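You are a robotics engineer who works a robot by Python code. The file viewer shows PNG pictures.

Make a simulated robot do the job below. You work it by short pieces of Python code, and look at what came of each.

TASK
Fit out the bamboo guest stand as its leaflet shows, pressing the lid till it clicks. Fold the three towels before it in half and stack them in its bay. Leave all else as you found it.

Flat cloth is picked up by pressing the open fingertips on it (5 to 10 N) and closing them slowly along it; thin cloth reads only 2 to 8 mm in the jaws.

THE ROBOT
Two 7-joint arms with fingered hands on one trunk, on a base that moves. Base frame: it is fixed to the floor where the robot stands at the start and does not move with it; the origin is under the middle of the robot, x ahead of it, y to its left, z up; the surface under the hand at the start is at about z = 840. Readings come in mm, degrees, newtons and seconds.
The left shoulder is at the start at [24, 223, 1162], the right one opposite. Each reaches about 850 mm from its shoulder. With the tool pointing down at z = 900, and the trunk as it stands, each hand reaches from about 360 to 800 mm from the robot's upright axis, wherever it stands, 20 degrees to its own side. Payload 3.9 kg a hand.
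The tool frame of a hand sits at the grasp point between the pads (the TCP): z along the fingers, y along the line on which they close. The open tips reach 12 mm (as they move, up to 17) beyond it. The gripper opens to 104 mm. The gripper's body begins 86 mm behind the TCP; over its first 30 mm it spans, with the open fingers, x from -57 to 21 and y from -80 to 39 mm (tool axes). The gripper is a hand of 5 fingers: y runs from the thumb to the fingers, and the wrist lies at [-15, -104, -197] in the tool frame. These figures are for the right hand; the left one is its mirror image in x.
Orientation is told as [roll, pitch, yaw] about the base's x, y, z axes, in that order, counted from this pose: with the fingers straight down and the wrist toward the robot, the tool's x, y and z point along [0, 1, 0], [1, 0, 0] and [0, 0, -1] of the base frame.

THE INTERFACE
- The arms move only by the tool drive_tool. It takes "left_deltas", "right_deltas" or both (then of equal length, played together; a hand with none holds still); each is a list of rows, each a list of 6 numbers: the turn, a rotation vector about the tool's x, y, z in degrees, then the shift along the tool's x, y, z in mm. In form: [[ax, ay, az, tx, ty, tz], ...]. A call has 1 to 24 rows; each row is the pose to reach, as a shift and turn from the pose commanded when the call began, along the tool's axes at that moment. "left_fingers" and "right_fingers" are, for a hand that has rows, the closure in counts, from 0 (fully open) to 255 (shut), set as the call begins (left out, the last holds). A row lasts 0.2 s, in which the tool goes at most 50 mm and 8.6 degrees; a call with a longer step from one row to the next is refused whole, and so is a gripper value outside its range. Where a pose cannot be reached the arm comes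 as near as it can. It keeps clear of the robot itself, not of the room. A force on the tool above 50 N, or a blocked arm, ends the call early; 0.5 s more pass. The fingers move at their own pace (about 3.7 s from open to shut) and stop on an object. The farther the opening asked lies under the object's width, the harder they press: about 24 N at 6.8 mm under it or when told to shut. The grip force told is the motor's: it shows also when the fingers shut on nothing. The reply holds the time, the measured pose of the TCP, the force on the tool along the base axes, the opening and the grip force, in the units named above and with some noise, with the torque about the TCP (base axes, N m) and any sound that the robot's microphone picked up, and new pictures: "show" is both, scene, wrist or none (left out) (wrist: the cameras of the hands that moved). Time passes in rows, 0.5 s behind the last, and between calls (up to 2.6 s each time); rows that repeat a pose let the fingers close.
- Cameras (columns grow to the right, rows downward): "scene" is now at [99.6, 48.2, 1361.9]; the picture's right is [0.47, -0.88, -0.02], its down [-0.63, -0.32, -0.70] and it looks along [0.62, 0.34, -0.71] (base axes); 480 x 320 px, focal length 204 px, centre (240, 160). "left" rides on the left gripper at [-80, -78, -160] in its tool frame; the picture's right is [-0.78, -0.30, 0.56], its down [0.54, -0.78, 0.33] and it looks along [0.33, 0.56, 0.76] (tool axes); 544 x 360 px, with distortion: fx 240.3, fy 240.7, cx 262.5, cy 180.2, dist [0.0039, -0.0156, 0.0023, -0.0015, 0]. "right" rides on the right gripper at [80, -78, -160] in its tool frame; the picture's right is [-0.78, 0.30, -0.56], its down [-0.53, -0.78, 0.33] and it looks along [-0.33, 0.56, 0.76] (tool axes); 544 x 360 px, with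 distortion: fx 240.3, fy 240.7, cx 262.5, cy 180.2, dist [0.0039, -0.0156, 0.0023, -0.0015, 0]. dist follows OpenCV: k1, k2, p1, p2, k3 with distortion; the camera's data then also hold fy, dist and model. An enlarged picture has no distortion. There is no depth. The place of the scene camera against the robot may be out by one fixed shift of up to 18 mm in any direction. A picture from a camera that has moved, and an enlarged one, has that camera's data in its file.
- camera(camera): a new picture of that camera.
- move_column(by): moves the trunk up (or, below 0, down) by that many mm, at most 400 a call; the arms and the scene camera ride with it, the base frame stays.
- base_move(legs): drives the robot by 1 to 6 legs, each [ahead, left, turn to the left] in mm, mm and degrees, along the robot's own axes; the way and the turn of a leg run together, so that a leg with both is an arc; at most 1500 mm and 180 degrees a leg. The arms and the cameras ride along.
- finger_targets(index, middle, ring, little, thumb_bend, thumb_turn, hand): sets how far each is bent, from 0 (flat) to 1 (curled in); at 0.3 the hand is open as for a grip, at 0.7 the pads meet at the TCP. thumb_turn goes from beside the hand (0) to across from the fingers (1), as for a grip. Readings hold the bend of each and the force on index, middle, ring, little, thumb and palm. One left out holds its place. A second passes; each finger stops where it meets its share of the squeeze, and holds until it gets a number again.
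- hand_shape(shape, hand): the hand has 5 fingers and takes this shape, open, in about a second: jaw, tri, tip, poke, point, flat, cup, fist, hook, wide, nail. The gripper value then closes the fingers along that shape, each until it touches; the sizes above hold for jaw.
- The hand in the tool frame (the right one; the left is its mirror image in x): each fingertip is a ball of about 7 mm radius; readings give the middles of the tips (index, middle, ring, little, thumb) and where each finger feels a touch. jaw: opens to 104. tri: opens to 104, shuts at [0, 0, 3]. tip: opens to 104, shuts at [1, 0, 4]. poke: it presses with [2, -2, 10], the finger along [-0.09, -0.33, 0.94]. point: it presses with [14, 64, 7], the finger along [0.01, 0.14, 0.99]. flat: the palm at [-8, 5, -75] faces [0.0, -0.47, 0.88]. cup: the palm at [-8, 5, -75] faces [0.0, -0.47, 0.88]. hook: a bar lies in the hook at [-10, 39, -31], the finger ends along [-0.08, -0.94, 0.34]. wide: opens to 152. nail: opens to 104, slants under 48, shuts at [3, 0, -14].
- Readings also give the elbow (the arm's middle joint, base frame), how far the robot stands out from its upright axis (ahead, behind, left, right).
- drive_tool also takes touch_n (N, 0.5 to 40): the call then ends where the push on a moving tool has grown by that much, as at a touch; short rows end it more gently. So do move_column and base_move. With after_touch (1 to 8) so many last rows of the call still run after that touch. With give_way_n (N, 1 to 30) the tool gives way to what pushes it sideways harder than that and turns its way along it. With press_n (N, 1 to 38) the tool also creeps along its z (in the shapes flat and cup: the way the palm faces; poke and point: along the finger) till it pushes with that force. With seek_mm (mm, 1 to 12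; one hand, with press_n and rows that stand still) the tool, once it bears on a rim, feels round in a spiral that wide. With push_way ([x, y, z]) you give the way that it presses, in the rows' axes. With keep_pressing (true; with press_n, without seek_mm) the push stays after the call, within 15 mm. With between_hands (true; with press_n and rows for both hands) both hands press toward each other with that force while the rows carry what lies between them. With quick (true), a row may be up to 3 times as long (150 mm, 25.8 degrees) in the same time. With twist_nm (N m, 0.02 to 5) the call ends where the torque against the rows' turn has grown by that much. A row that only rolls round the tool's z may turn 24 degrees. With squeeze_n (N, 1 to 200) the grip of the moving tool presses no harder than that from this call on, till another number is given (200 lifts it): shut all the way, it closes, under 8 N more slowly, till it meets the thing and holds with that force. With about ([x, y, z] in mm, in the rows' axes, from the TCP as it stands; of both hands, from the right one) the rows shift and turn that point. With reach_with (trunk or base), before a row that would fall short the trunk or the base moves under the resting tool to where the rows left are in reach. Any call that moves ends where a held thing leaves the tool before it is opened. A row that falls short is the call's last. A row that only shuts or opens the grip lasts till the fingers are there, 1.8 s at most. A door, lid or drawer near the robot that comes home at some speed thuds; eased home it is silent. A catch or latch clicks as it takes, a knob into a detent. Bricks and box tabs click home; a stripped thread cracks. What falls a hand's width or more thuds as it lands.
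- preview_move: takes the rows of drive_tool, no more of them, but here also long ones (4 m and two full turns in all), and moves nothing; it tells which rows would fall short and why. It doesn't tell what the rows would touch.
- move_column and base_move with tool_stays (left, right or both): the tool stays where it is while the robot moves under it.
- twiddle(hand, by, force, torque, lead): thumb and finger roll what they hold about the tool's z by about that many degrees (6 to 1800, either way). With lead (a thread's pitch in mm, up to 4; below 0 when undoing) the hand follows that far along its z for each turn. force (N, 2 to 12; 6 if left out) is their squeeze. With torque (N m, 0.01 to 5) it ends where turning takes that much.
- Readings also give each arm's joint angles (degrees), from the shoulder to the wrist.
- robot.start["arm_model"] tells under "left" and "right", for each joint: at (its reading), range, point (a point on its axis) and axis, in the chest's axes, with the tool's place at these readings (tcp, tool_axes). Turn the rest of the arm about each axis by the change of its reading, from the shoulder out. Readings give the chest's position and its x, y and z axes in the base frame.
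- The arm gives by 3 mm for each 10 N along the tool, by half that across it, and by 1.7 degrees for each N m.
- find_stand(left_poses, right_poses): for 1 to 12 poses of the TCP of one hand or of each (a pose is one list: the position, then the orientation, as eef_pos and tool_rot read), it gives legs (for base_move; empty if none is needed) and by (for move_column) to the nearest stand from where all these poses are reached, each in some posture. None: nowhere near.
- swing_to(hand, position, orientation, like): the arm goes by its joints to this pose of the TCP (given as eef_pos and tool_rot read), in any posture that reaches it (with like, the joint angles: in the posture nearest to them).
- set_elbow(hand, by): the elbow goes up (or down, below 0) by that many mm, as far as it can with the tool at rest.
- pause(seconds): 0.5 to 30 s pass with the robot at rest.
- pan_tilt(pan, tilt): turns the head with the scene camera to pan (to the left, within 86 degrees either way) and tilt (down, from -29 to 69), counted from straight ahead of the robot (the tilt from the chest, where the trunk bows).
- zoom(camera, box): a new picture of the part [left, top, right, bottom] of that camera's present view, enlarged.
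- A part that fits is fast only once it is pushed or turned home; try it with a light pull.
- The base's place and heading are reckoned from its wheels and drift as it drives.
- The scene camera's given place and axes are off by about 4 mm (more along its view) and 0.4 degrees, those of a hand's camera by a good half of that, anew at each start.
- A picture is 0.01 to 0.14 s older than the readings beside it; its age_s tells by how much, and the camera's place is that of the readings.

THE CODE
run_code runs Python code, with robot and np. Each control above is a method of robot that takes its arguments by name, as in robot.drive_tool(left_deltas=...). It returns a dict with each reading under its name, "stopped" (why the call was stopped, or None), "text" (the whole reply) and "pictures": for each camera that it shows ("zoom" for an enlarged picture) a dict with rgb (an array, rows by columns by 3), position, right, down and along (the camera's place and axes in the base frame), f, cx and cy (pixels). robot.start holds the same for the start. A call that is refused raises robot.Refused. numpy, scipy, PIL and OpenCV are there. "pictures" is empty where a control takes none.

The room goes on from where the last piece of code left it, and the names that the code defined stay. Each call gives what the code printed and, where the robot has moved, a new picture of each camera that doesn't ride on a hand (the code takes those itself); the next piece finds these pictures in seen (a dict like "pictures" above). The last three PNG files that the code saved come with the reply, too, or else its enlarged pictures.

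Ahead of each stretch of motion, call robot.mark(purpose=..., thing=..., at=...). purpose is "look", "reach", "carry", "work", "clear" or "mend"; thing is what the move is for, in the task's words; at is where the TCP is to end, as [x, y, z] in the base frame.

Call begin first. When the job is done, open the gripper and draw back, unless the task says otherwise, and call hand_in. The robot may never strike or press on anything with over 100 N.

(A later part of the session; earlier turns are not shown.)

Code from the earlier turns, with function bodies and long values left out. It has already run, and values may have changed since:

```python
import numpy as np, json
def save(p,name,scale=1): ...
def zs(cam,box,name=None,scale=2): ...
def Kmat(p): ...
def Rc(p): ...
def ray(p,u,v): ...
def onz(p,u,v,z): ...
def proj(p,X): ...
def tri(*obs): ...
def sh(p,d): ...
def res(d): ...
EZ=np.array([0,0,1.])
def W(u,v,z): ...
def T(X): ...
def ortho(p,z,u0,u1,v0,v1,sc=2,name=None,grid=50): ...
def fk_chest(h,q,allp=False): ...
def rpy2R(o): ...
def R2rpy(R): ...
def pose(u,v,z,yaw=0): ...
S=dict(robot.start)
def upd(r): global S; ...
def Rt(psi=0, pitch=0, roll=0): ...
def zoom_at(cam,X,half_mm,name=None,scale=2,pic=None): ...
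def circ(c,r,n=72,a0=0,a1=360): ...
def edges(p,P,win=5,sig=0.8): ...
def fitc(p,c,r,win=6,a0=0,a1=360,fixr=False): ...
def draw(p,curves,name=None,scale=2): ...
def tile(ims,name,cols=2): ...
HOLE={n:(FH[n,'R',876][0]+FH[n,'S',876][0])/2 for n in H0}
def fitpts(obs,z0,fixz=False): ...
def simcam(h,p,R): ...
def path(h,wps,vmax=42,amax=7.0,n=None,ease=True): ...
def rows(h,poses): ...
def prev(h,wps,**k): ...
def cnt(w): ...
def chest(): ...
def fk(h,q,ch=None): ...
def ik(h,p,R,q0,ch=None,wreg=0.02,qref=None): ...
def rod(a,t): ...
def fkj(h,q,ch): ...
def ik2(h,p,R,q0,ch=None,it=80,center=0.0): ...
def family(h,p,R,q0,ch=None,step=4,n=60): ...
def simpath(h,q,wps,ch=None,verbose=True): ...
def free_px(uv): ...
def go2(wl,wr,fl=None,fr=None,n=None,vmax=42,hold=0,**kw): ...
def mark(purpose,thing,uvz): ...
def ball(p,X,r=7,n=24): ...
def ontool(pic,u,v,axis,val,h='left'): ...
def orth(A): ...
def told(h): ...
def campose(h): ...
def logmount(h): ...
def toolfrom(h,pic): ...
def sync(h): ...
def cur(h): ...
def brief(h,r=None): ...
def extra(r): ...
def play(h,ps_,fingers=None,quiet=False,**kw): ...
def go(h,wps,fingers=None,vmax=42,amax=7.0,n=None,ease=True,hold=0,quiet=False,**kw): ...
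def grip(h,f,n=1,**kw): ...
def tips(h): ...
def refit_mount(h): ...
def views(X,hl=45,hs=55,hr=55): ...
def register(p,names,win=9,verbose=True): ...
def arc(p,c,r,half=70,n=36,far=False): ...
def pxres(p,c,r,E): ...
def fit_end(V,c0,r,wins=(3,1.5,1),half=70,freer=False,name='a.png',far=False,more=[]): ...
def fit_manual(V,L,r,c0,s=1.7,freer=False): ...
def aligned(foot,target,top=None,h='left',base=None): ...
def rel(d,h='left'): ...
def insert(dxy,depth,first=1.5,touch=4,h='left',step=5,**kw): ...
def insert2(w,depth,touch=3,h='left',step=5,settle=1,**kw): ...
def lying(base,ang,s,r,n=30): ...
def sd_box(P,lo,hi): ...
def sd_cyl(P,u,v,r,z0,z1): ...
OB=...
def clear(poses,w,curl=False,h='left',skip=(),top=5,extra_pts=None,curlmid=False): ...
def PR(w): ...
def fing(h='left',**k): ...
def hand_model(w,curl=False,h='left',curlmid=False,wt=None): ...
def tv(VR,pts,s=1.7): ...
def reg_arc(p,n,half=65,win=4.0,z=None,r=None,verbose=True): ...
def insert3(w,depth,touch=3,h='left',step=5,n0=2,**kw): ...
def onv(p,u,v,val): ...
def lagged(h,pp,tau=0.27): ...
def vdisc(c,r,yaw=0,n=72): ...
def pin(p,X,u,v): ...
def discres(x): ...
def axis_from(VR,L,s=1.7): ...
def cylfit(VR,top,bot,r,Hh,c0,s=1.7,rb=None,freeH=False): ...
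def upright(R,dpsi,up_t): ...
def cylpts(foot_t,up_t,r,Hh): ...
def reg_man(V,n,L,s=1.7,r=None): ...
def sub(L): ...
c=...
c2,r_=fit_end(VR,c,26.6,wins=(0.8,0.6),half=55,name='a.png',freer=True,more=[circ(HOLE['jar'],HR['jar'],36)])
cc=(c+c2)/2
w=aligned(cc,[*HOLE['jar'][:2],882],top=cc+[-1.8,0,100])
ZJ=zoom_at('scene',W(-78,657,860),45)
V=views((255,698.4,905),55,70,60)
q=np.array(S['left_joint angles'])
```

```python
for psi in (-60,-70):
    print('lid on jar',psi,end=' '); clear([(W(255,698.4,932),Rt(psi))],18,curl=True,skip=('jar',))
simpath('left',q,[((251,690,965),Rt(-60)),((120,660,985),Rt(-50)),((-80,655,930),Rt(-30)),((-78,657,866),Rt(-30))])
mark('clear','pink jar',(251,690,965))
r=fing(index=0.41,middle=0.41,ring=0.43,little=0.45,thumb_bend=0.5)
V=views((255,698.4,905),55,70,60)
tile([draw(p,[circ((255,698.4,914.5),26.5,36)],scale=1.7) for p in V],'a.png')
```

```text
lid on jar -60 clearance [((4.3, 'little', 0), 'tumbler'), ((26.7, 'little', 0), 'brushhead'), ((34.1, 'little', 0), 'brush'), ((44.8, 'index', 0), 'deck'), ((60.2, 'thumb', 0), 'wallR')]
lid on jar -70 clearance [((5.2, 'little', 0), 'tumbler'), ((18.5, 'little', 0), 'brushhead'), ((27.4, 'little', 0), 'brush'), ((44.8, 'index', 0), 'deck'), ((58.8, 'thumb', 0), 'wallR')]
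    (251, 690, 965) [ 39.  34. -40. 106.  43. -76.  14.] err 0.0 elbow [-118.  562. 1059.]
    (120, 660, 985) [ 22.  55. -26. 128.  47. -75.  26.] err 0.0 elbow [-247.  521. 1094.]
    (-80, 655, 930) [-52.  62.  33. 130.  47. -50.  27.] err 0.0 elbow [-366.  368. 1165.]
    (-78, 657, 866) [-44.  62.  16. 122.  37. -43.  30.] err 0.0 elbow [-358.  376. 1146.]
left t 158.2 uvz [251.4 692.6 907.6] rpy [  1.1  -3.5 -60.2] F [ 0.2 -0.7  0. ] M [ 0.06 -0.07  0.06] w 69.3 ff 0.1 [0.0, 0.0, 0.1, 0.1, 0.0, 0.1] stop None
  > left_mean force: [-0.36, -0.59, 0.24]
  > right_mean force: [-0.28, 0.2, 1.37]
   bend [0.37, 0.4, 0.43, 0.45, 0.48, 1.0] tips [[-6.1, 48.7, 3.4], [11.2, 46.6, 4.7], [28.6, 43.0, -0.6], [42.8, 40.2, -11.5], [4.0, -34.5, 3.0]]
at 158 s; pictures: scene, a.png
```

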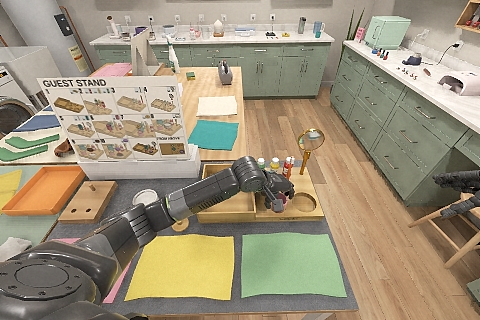

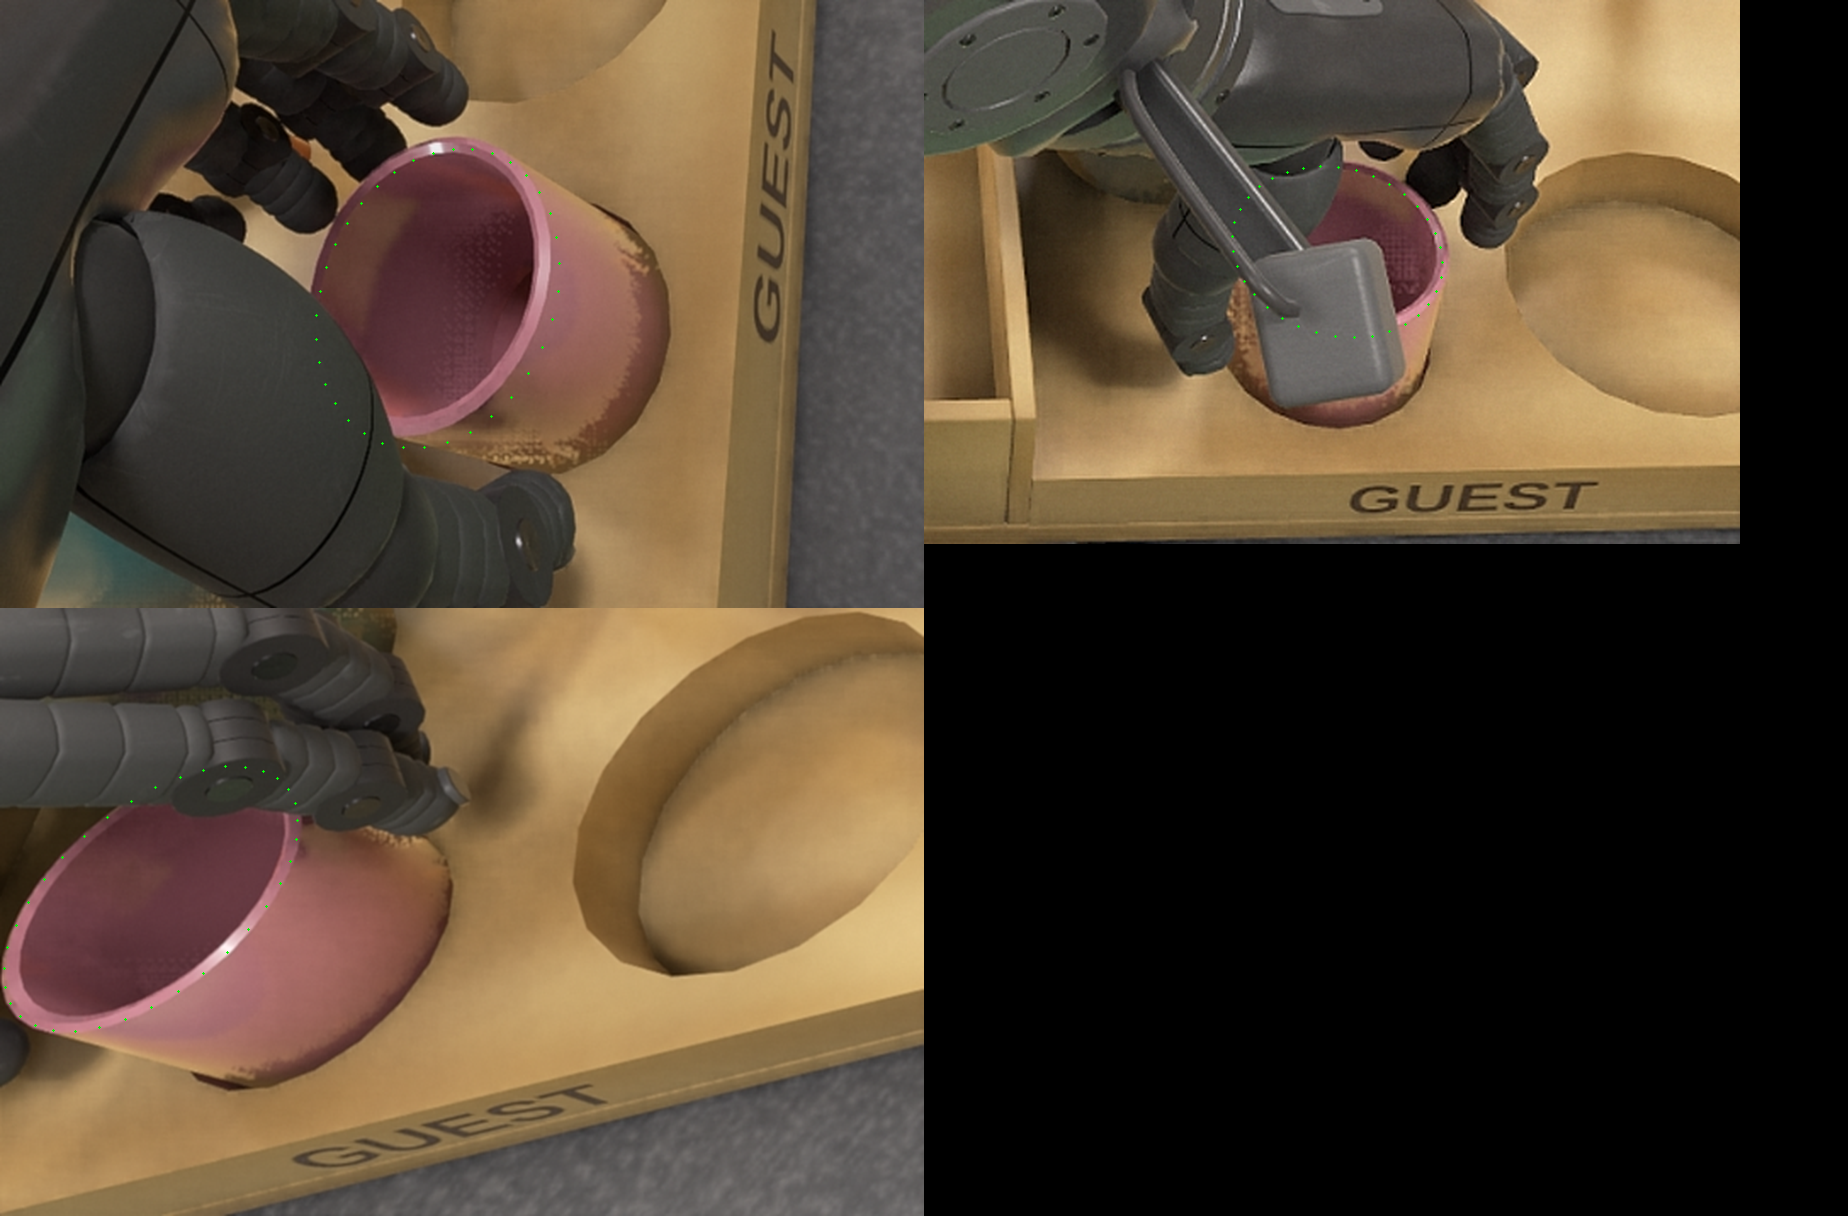

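```python
sync('left')
wps=[((251,691,935),None),((248,682,965),Rt(-60)),((200,645,985),Rt(-56)),((60,640,980),Rt(-44)),((-60,650,955),Rt(-32)),((-80,654,920),Rt(-30))]
pp=path('left',wps,vmax=40); print(len(pp))
L=lagged('left',pp)
clear(L,70,skip=('jar',)); clear(L[14:],70)
prev('left',wps,vmax=40)
```

```text
12
clearance [((14.2, 'little', 0), 'tumbler'), ((18.5, 'thumb', 0), 'deck'), ((22.6, 'thumb', 0), 'wallF'), ((22.6, 'thumb', 0), 'wallR'), ((27.8, 'index', 64), 'wallL')]
clearance [((20.9, 'little', 0), 'tumbler'), ((25.2, 'index', 0), 'jar'), ((27.8, 'index', 50), 'wallL'), ((31.3, 'index', 50), 'wallF'), ((33.8, 'index', 65), 'lid')]
12 every row is in reach
left fingertips at the last pose, as now bent (base frame): [[582.0, 380.0, 916.0], [579.0, 397.0, 915.0], [576.0, 414.0, 920.0], [574.0, 428.0, 932.0], [499.0, 391.0, 917.0]]
at 158 s; pictures: scene
```

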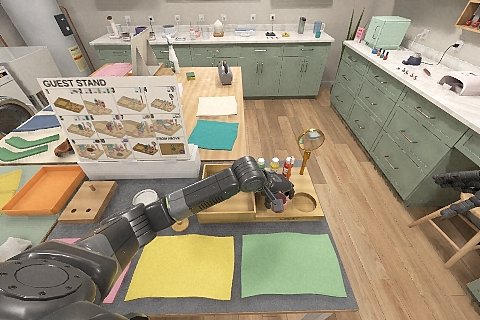

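```python
mark('reach','wooden lid',(-80,654,920))
wps=[((251,691,935),None),((249,684,968),Rt(-60)),((200,645,990),Rt(-56)),((60,640,985),Rt(-44)),((-62,650,962),Rt(-32)),((-80,654,920),Rt(-30))]
r=go('left',wps,vmax=36)
print(S['left_joint angles'],T(np.array(S['left_elbow'])))
zl=zoom_at('left',W(-78,657.5,860),50); zsx=zoom_at('scene',W(-78,657.5,860),50)
cur_=[circ((-78,657.5,852),28,48),circ((-78,657.5,871),8.8,24)]
zj=zoom_at('scene',W(255,698,900),50); zr=zoom_at('right',W(255,698,900),50)
tile([draw(zl,cur_,scale=1.7),draw(zsx,cur_,scale=1.7),draw(zr,[circ((255,698.4,914.5),26.5,36)],scale=1.7),draw(zj,[circ((255,698.4,914.5),26.5,36)],scale=1.7)],'a.png')
```

```text
left t 162.3 uvz [-79.4 654.1 920.8] rpy [ -0.2  -0.1 -30.1] F [ 0.3 -0.3  0. ] M [ 0.06 -0.02  0.04] w 64.0 ff 0.1 [0.0, 0.0, 0.0, 0.1, 0.0, 0.1] stop None
   cam-derived [-79.3 654.  920.6] cmd [-80. 654. 920.]
[-44.4, 56.7, 28.4, 129.3, 46.0, -54.4, 22.4] [-359.   356.8 1132. ]
at 162 s; pictures: scene, a.png
```

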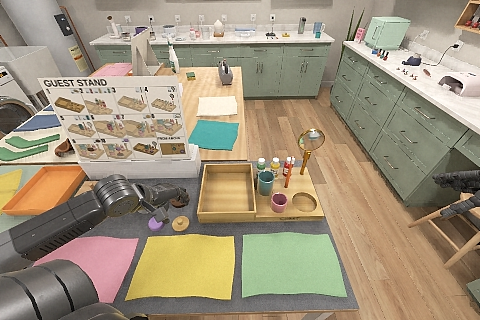

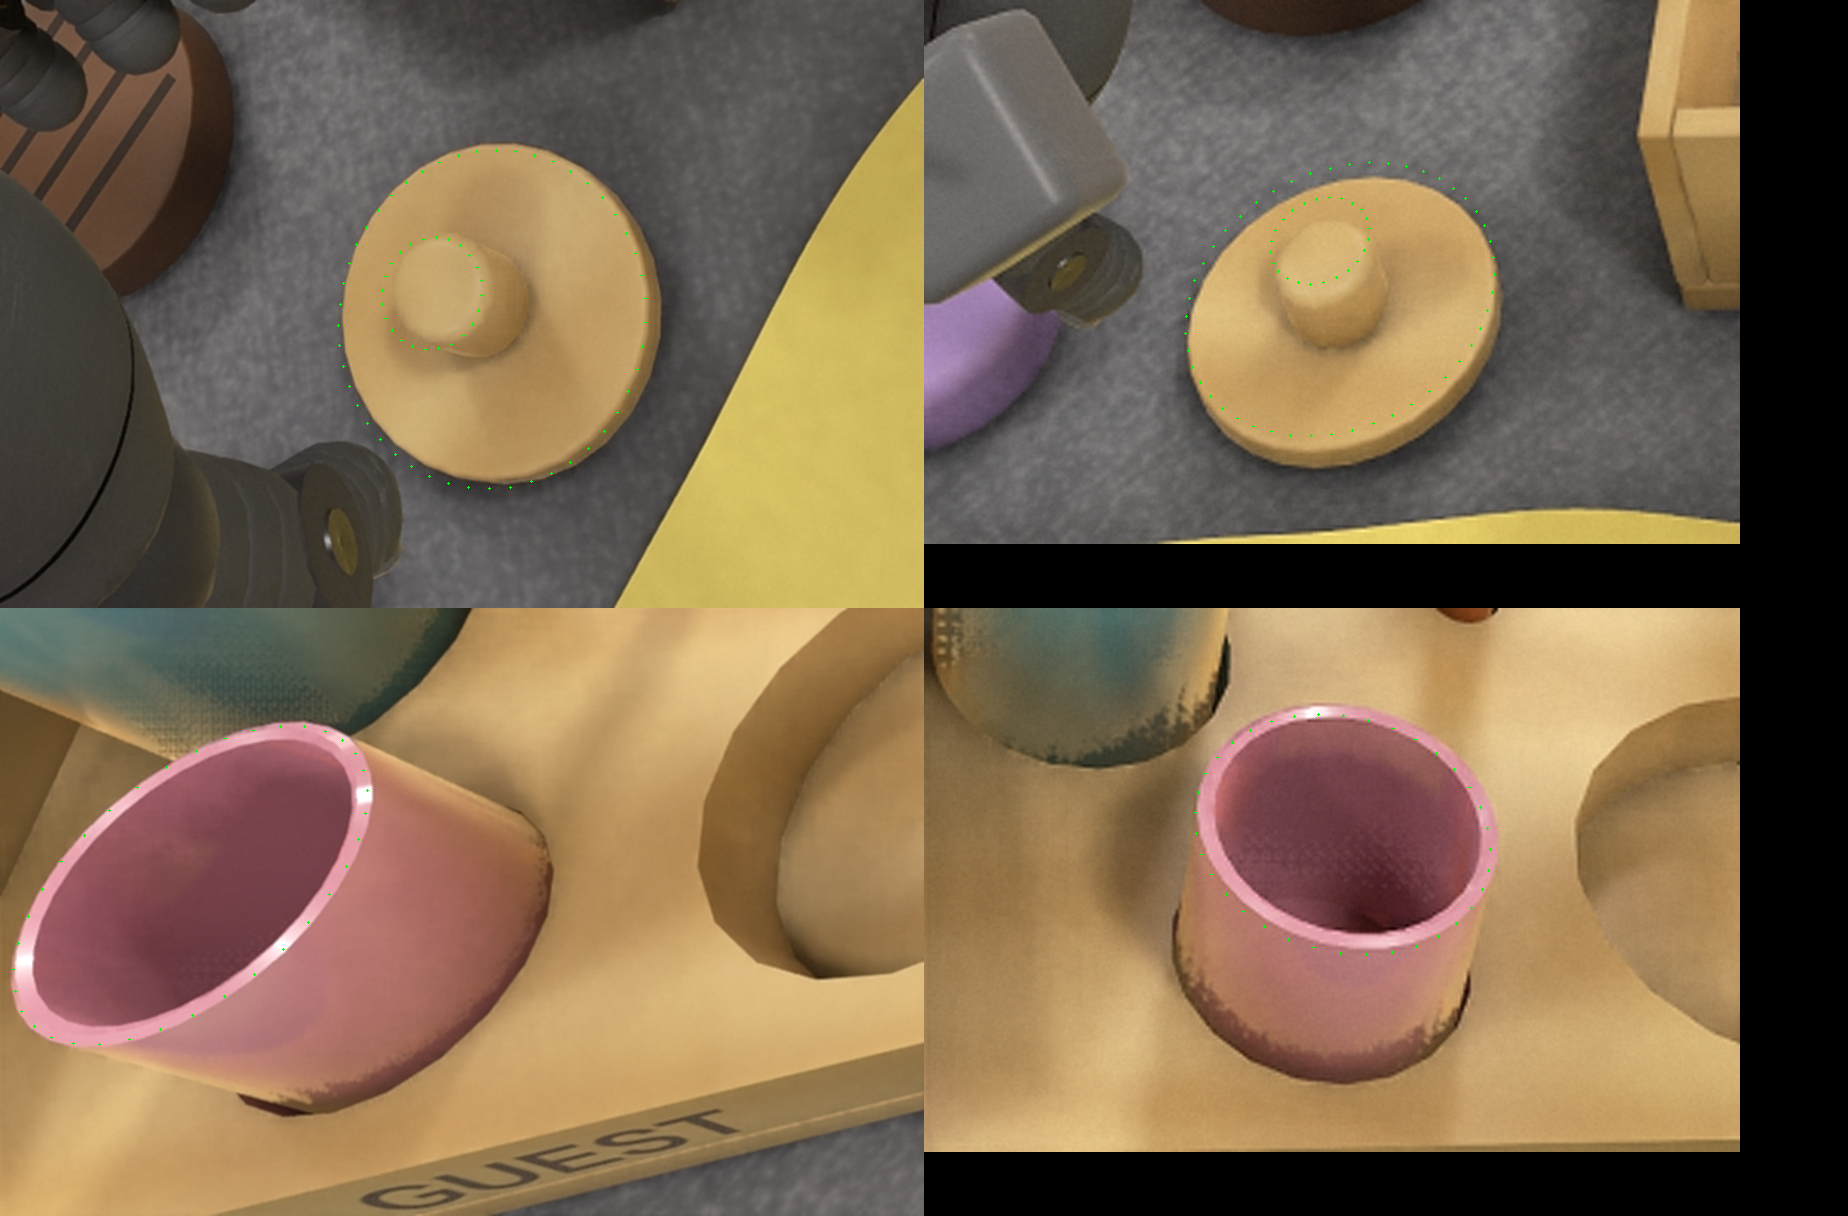

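```python
for z in (849,852,855):
    print(z,'left',fitc(zl,(-77,658,z),28,win=8,a0=20,a1=200),'scene',fitc(zsx,(-77,654.5,z),28,win=8,a0=0,a1=200))
for z in (866,869,872):
    print(z,'left',fitc(zl,(-77,658,z),8.3,win=5),'scene',fitc(zsx,(-77,654.5,z),8.3,win=5))
for z in (912,914.5,917):
    print(z,'right',fitc(zr,(255,698.4,z),27,win=4),'scene',fitc(zj,(255,699,z),27,win=4))
JV={'right':zr,'scene':zj}
save(zl,'b.png',3)
```

```text
849 left (array([-77. , 659.1, 849. ]), np.float64(28.185234123515265), 0.04375839415895122) scene (array([-77.9, 656.3, 849. ]), np.float64(27.923945585917853), 0.06001346789312301)
852 left (array([-76.7, 657.6, 852. ]), np.float64(27.823714178570846), 0.04446728532778366) scene (array([-77. , 654.5, 852. ]), np.float64(27.79356037291594), 0.06416453344008133)
855 left (array([-76.3, 656.2, 855. ]), np.float64(27.455862180113947), 0.0489443008555277) scene (array([-76. , 652.8, 855. ]), np.float64(27.659376301853648), 0.05914479868215494)
866 left (array([-76.9, 658.7, 866. ]), np.float64(8.608622143293504), 0.14463372281708242) scene (array([-77.9, 655.7, 866. ]), np.float64(8.47771322868873), 0.19499874435798503)
869 left (array([-76.5, 657.1, 869. ]), np.float64(8.490341948650666), 0.14457531764912623) scene (array([-77. , 653.9, 869. ]), np.float64(8.44742500003898), 0.18907058546410926)
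872 left (array([-76.4, 656.6, 872. ]), np.float64(7.999981063121218), 0.18991999969405082) scene (array([-76.2, 652.7, 872. ]), np.float64(8.087054264538615), 0.14266689429984547)
912 right (array([255.5, 698.9, 912. ]), np.float64(27.008331217639615), 0.24735472324235452) scene (array([255.1, 699.9, 912. ]), np.float64(26.633943801541218), 0.2633692120679534)
914.5 right (array([255.3, 698.4, 914.5]), np.float64(27.00361581569811), 0.06875997990032445) scene (array([256.1, 700. , 914.5]), np.float64(26.80464371546069), 0.07356333239890134)
917 right (array([255.5, 698. , 917. ]), np.float64(26.25371303529454), 0.22707272656589694) scene (array([255.6, 698.4, 917. ]), np.float64(26.870073272590815), 0.06500984540605081)
at 162 s; pictures: b.png
```

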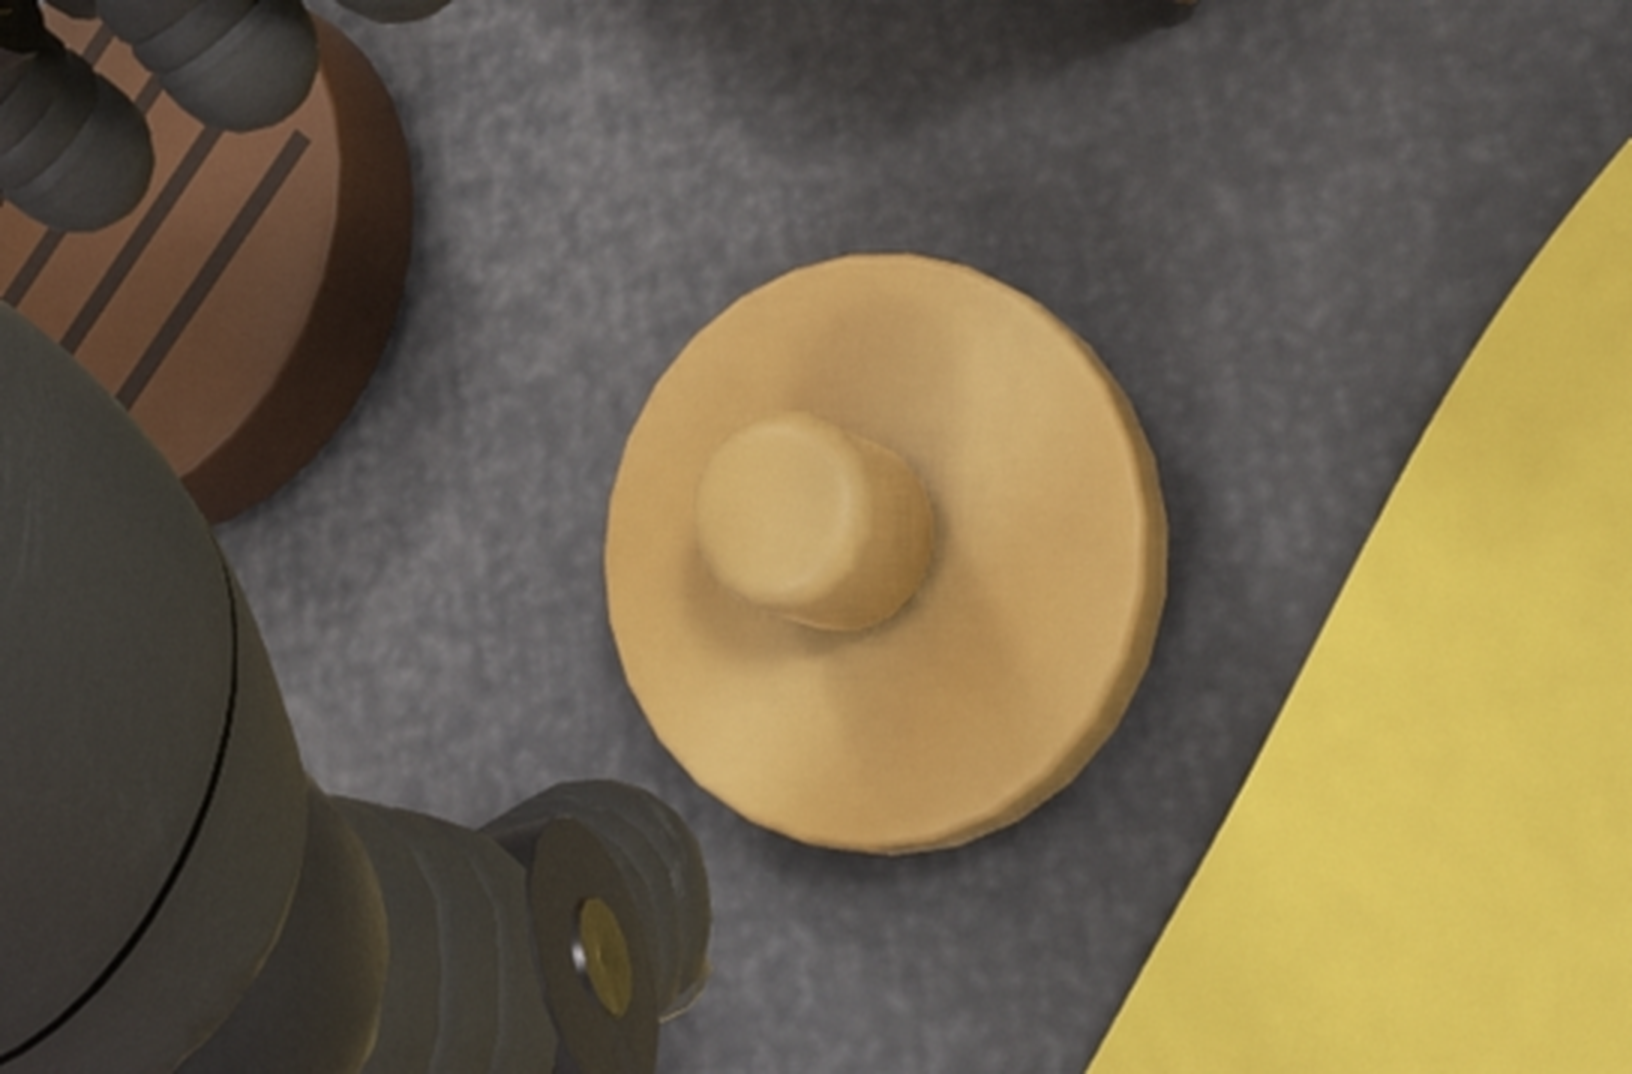

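```python
Rg=Rt(-30); c=W(-76.9,657,866); tcp=T(c-Rg@np.array([2.5,0.5,0])); print(tcp)
mark('reach','wooden lid',tcp)
sync('left')
r=go('left',[((tcp[0],tcp[1],890),Rg),((tcp[0],tcp[1],871),Rg)],fingers=cnt(26),n=7)
print(S['left_fingertips'])
zl=zoom_at('left',W(-77,657,860),45); zsx=zoom_at('scene',W(-77,657,860),50)
tp=tips('left'); print([T(t) for t in tp])
cur_=[circ((-77,657,852),28,48),circ((-77,657,869),8.5,24)]
tile([draw(zl,cur_,scale=1.7),draw(zsx,cur_,scale=1.7)],'a.png')
```

```text
[-75.  655.3 866. ]
left t 164.2 uvz [-75.1 655.4 870.9] rpy [  0.2   0.2 -30.1] F [ 0.3 -0.2  0.1] M [ 0.05 -0.01  0.04] w 26.8 ff 0.0 [0.0, 0.0, 0.1, 0.0, 0.0, 0.0] stop None
   cam-derived [-75.2 655.4 870.7] cmd [-75.  655.3 871. ]
[[-6.0, 20.0, 3.7], [11.2, 19.5, 3.9], [28.5, 21.0, 0.4], [41.9, 21.4, -11.4], [0.7, -20.4, 3.0]]
[array([-60. , 669.6, 867. ]), array([-75.2, 677.8, 866.8]), array([-89.4, 687.8, 870.4]), array([-100.7,  694.9,  882.2]), array([-86.1, 638.1, 867.8])]
at 164 s; pictures: scene, a.png
```

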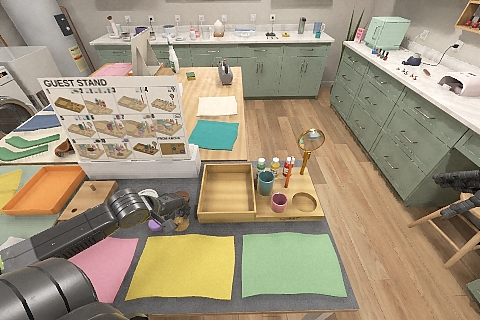

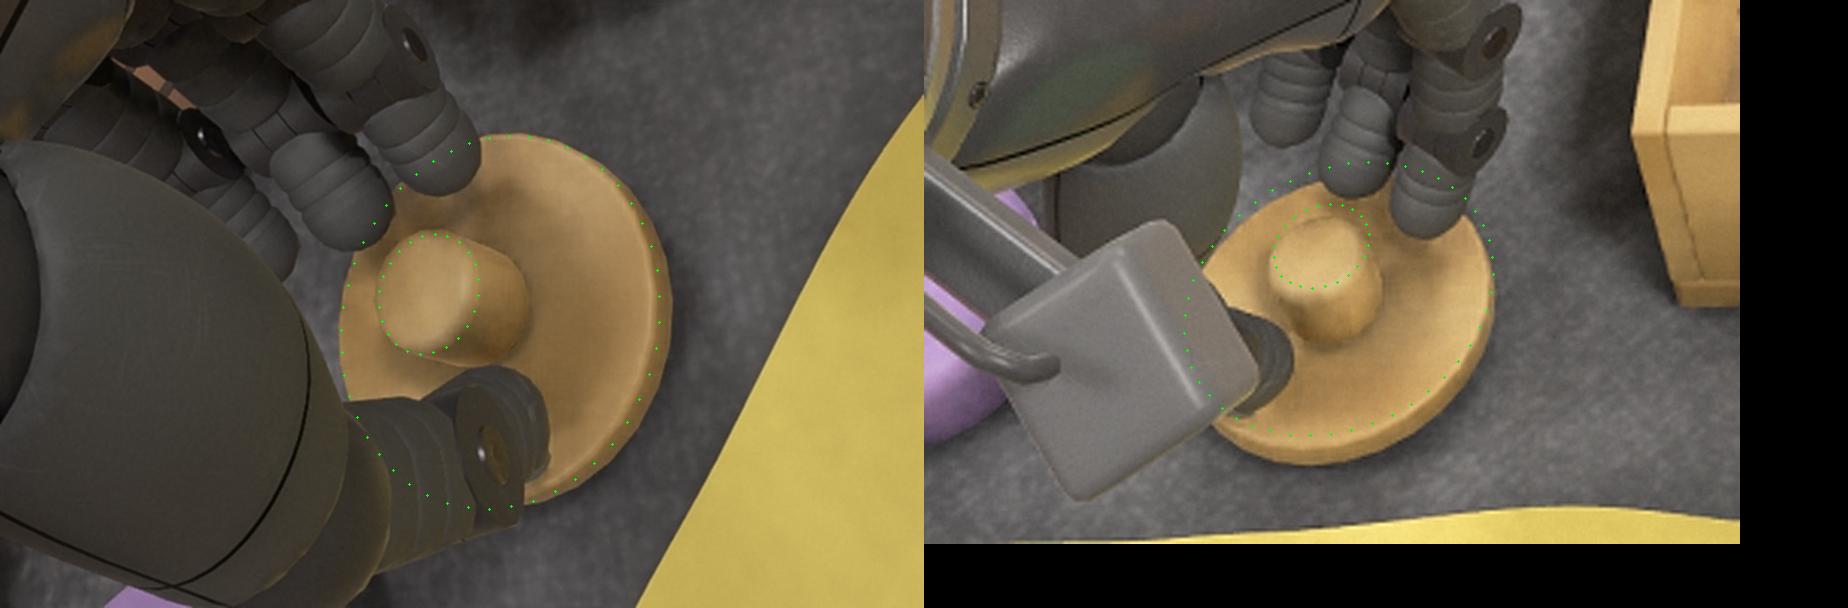

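```python
for z in (866,869,872): print(z,fitc(zl,(-77,657.3,z),8.4,win=4))
r=play('left',[(cur('left')[0]-EZ*d,cur('left')[1]) for d in (3,5,7,8.5,10)],touch_n=1.5)
print(S['left_fingertips'])
```

```text
866 (array([-77.3, 658.6, 866. ]), np.float64(8.452437069747004), 0.059017178994519526)
869 (array([-76.8, 657.7, 869. ]), np.float64(8.69503739623737), 0.1431466346901562)
872 (array([-76.4, 656.3, 872. ]), np.float64(8.174128062474248), 0.11088865393460967)
left t 165.4 uvz [-75.8 655.4 866.5] rpy [  0.2   0.2 -30.1] F [ 0.3 -0.5  0.2] M [ 0.06 -0.02  0.04] w 26.6 ff 0.0 [0.1, 0.0, 0.0, 0.1, 0.2, 0.0] stop stopped in row 4 (left hand): the force on the tool changed by as much as was asked; the commanded pose now lies on the row's line, as far along as the tool got
   cam-derived [-75.8 655.3 866.3] cmd [-75.8 655.3 866.3]
  > stopped in row 4 (left hand): the force on the tool changed by as much as was asked; the commanded pose now lies on the row's line, as far along as the tool got
[[-6.0, 20.0, 3.7], [11.2, 19.5, 3.9], [28.5, 21.0, 0.4], [41.9, 21.4, -11.4], [0.7, -20.4, 3.0]]
at 165 s; pictures: scene
```

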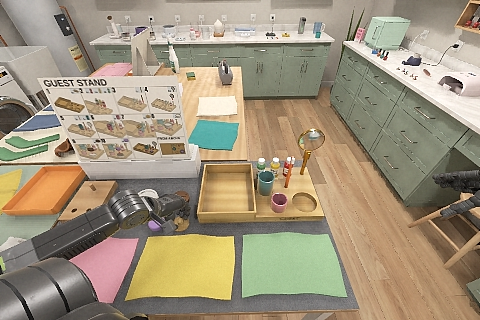

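```python
r=fing(index=.78,middle=.78,thumb_bend=.78)
print(S['left_touch'])
zl=zoom_at('left',W(-77,657,860),45); zsx=zoom_at('scene',W(-77,657,860),50)
tp=tips('left'); print([T(t) for t in tp])
tile([draw(zl,cur_,scale=1.7),draw(zsx,cur_,scale=1.7)],'a.png')
```

```text
left t 166.4 uvz [-75.8 655.3 866.7] rpy [  0.2   0.2 -30.1] F [ 0.2 -0.5  0.6] M [ 0.07 -0.02  0.04] w 10.1 ff 10.9 [5.5, 5.7, 0.0, 0.1, 10.2, 0.0] stop None
  > left_mean force: [-0.35, -0.45, 0.48]
  > left_touch: [[-4.8, 11.2, 2.4], [7.7, 10.8, 4.6], -, -, [-0.6, -3.6, 3.1]]
  > right_mean force: [-0.27, 0.26, 1.24]
   bend [0.65, 0.66, 0.6, 0.6, 0.66, 1.0] tips [[-7.1, 15.2, 2.8], [11.3, 14.0, 1.8], [28.5, 21.0, 0.4], [41.9, 21.4, -11.4], [-0.7, -10.1, 2.1]]
[[-4.8, 11.2, 2.4], [7.7, 10.8, 4.6], None, None, [-0.6, -3.6, 3.1]]
[array([-62. , 664.7, 863.7]), array([-78.5, 672.9, 864.8]), array([-89.8, 687.6, 866.2]), array([-101.2,  694.7,  878.1]), array([-80.2, 646.1, 864.5])]
at 166 s; pictures: scene, a.png
```

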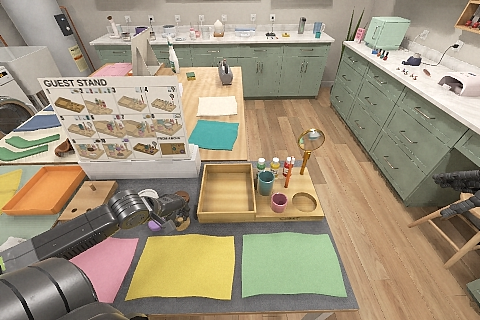

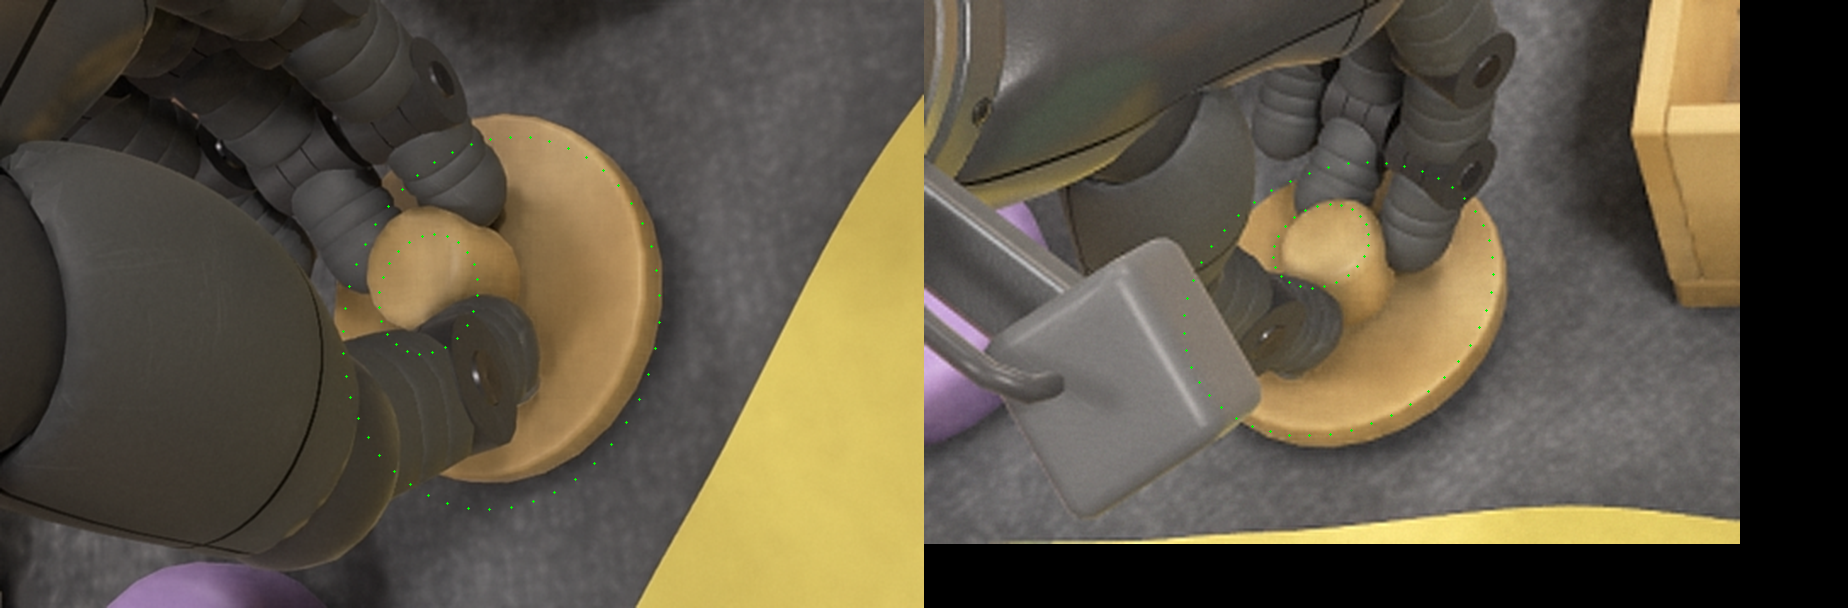

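```python
Rj=Rt(-70); tj=T(W(255,698.6,0)-Rj@np.array([1.5,4,0])); print(tj)
clear([(W(tj[0],tj[1],933),Rj)],26,skip=('jar',))
sync('left')
wps=[((-76,655,900),None),((-66,648,950),Rt(-33)),((60,640,990),Rt(-48)),((200,655,992),Rt(-65)),((245,688,978),Rt(-70)),((tj[0],tj[1],958),Rj)]
pp=path('left',wps,vmax=36); print(len(pp))
ex=np.array([[1.5+28*np.cos(a),4+28*np.sin(a),20,6] for a in np.linspace(0,6.28,16)])
clear(lagged('left',pp)[8:],26,skip=('lid',),extra_pts=ex)
simpath('left',np.array(S['left_joint angles']),[(w[0],w[1] if w[1] is not None else Rg) for w in wps])
prev('left',wps,vmax=36)
```

```text
[251.8 695.8   0. ]
clearance [((12.6, 'little', 0), 'tumbler'), ((22.6, 'little', 0), 'brushhead'), ((31.3, 'little', 0), 'brush'), ((45.8, 'index', 0), 'deck'), ((53.6, 'thumb', 0), 'wallR')]
14
clearance [((14.4, 'held', 0), 'table'), ((17.7, 'held', 10), 'wallF'), ((17.7, 'held', 10), 'wallL'), ((17.8, 'held', 82), 'jar'), ((20.4, 'held', 82), 'tumbler')]
    (-76, 655, 900) [-42.  56.  23. 127.  43. -52.  23.] err 0.0 elbow [-353.  358. 1125.]
    (-66, 648, 950) [-45.  59.  32. 133.  50. -57.  22.] err 0.0 elbow [-360.  365. 1144.]
    (60, 640, 990) [  6.  71. -15. 135.  52. -64.  31.] err 0.0 elbow [-315.  490. 1158.]
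    (200, 655, 992) [ 35.  43. -36. 118.  51. -78.  13.] err 0.0 elbow [-173.  555. 1074.]
    (245, 688, 978) [ 41.  36. -39. 105.  53. -75.   3.] err 0.0 elbow [-126.  570. 1072.]
    (np.float64(251.75425973184488), np.float64(695.8223804955185), 958) [ 40.  34. -40. 101.  52. -73.   1.] err 0.0 elbow [-120.  567. 1066.]
14 every row is in reach
left fingertips at the last pose, as now bent (base frame): [[739.0, 103.0, 954.0], [750.0, 117.0, 955.0], [766.0, 125.0, 956.0], [776.0, 135.0, 969.0], [724.0, 124.0, 955.0]]
at 166 s; pictures: scene
```

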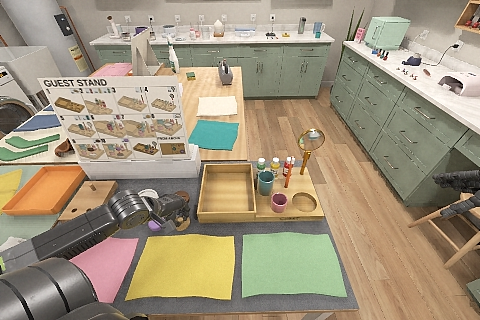

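```python
mark('carry','wooden lid',(tj[0],tj[1],958))
wps=[((-77,654,912),None),((-70,646,965),Rt(-33)),((60,640,992),Rt(-48)),((205,652,992),Rt(-65)),((246,686,980),Rt(-70)),((tj[0],tj[1],958),Rj)]
pp=path('left',wps,vmax=32); print(len(pp))
clear(lagged('left',pp)[12:],26,skip=('lid',),extra_pts=ex)
r=play('left',pp)
print(S['left_fingertips'],S['left_joint angles'])
V=views((255,698.4,925),50,55,50)
cv=[circ((255,698.4,914.5),27,36)]
tile([draw(p,cv,scale=1.7) for p in V],'a.png')
```

```text
16
clearance [((17.9, 'held', 87), 'jar'), ((20.6, 'held', 87), 'tumbler'), ((23.7, 'held', 6), 'wallF'), ((23.7, 'held', 6), 'wallL'), ((23.7, 'little', 87), 'brushhead')]
left t 171.3 uvz [251.8 697.4 958. ] rpy [ -0.1  -0.1 -69.6] F [ 0.3 -0.2 -0.1] M [0.06 0.01 0.02] w 10.1 ff 10.7 [5.7, 5.8, 0.0, 0.1, 10.2, 0.0] stop None
   cam-derived [251.7 697.4 957.9] cmd [251.8 695.8 958. ]
  > left_touch: [[-4.5, 11.5, 2.9], [7.3, 11.3, 4.2], -, -, [-0.6, -4.7, 1.8]]
[[-7.1, 15.2, 2.8], [11.3, 14.0, 1.8], [28.5, 21.0, 0.4], [41.9, 21.4, -11.4], [-1.4, -9.2, 2.0]] [39.4, 33.3, -38.3, 101.6, 50.6, -73.9, 0.8]
at 171 s; pictures: scene, a.png
```

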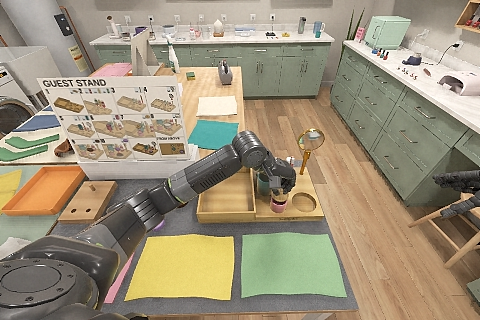

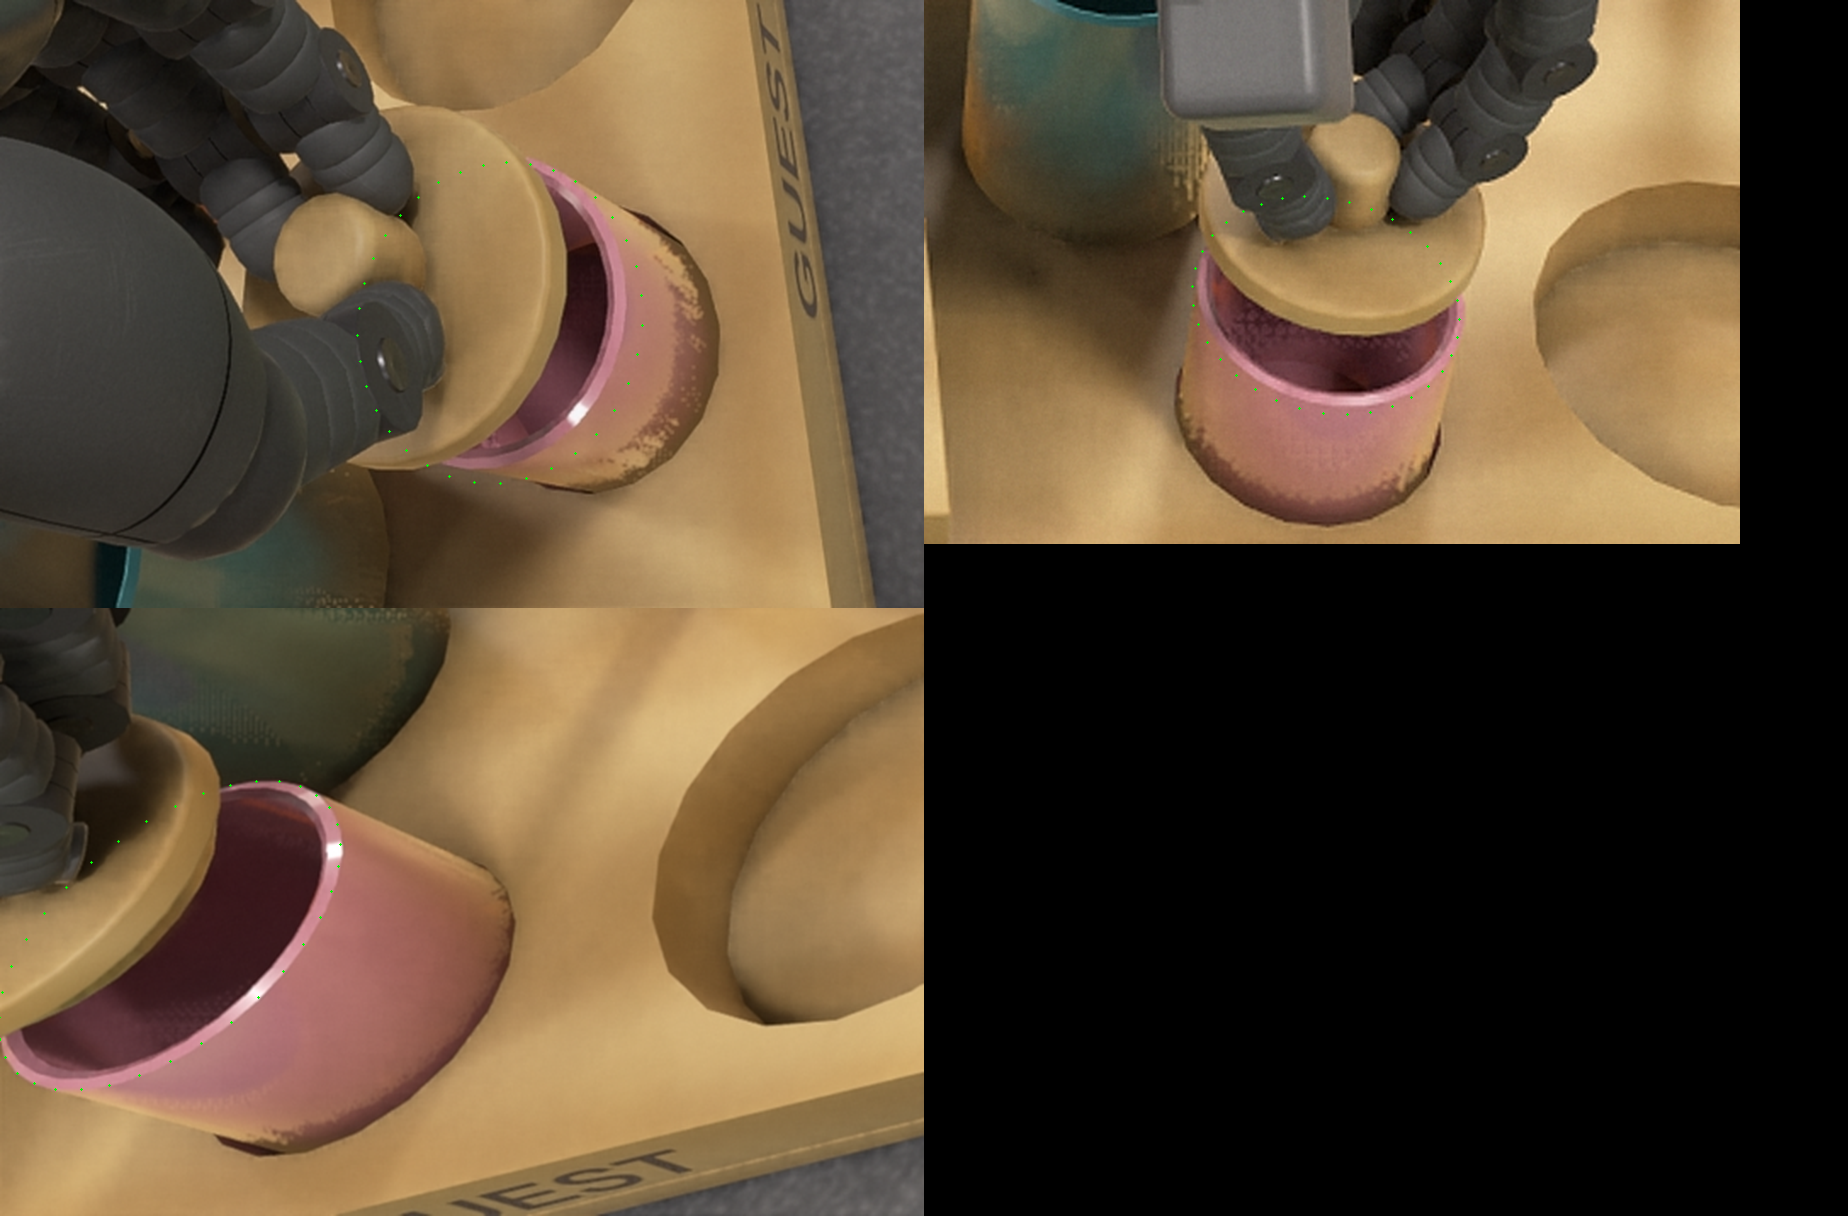

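```python
V=[zoom_at('left',W(255,698.4,930),38),zoom_at('scene',W(255,698.4,928),38),zoom_at('right',W(255,698.4,935),40)]
tile([draw(p,[],scale=1.7) for p in V],'a.png')
```

```text
at 171 s; pictures: a.png
```

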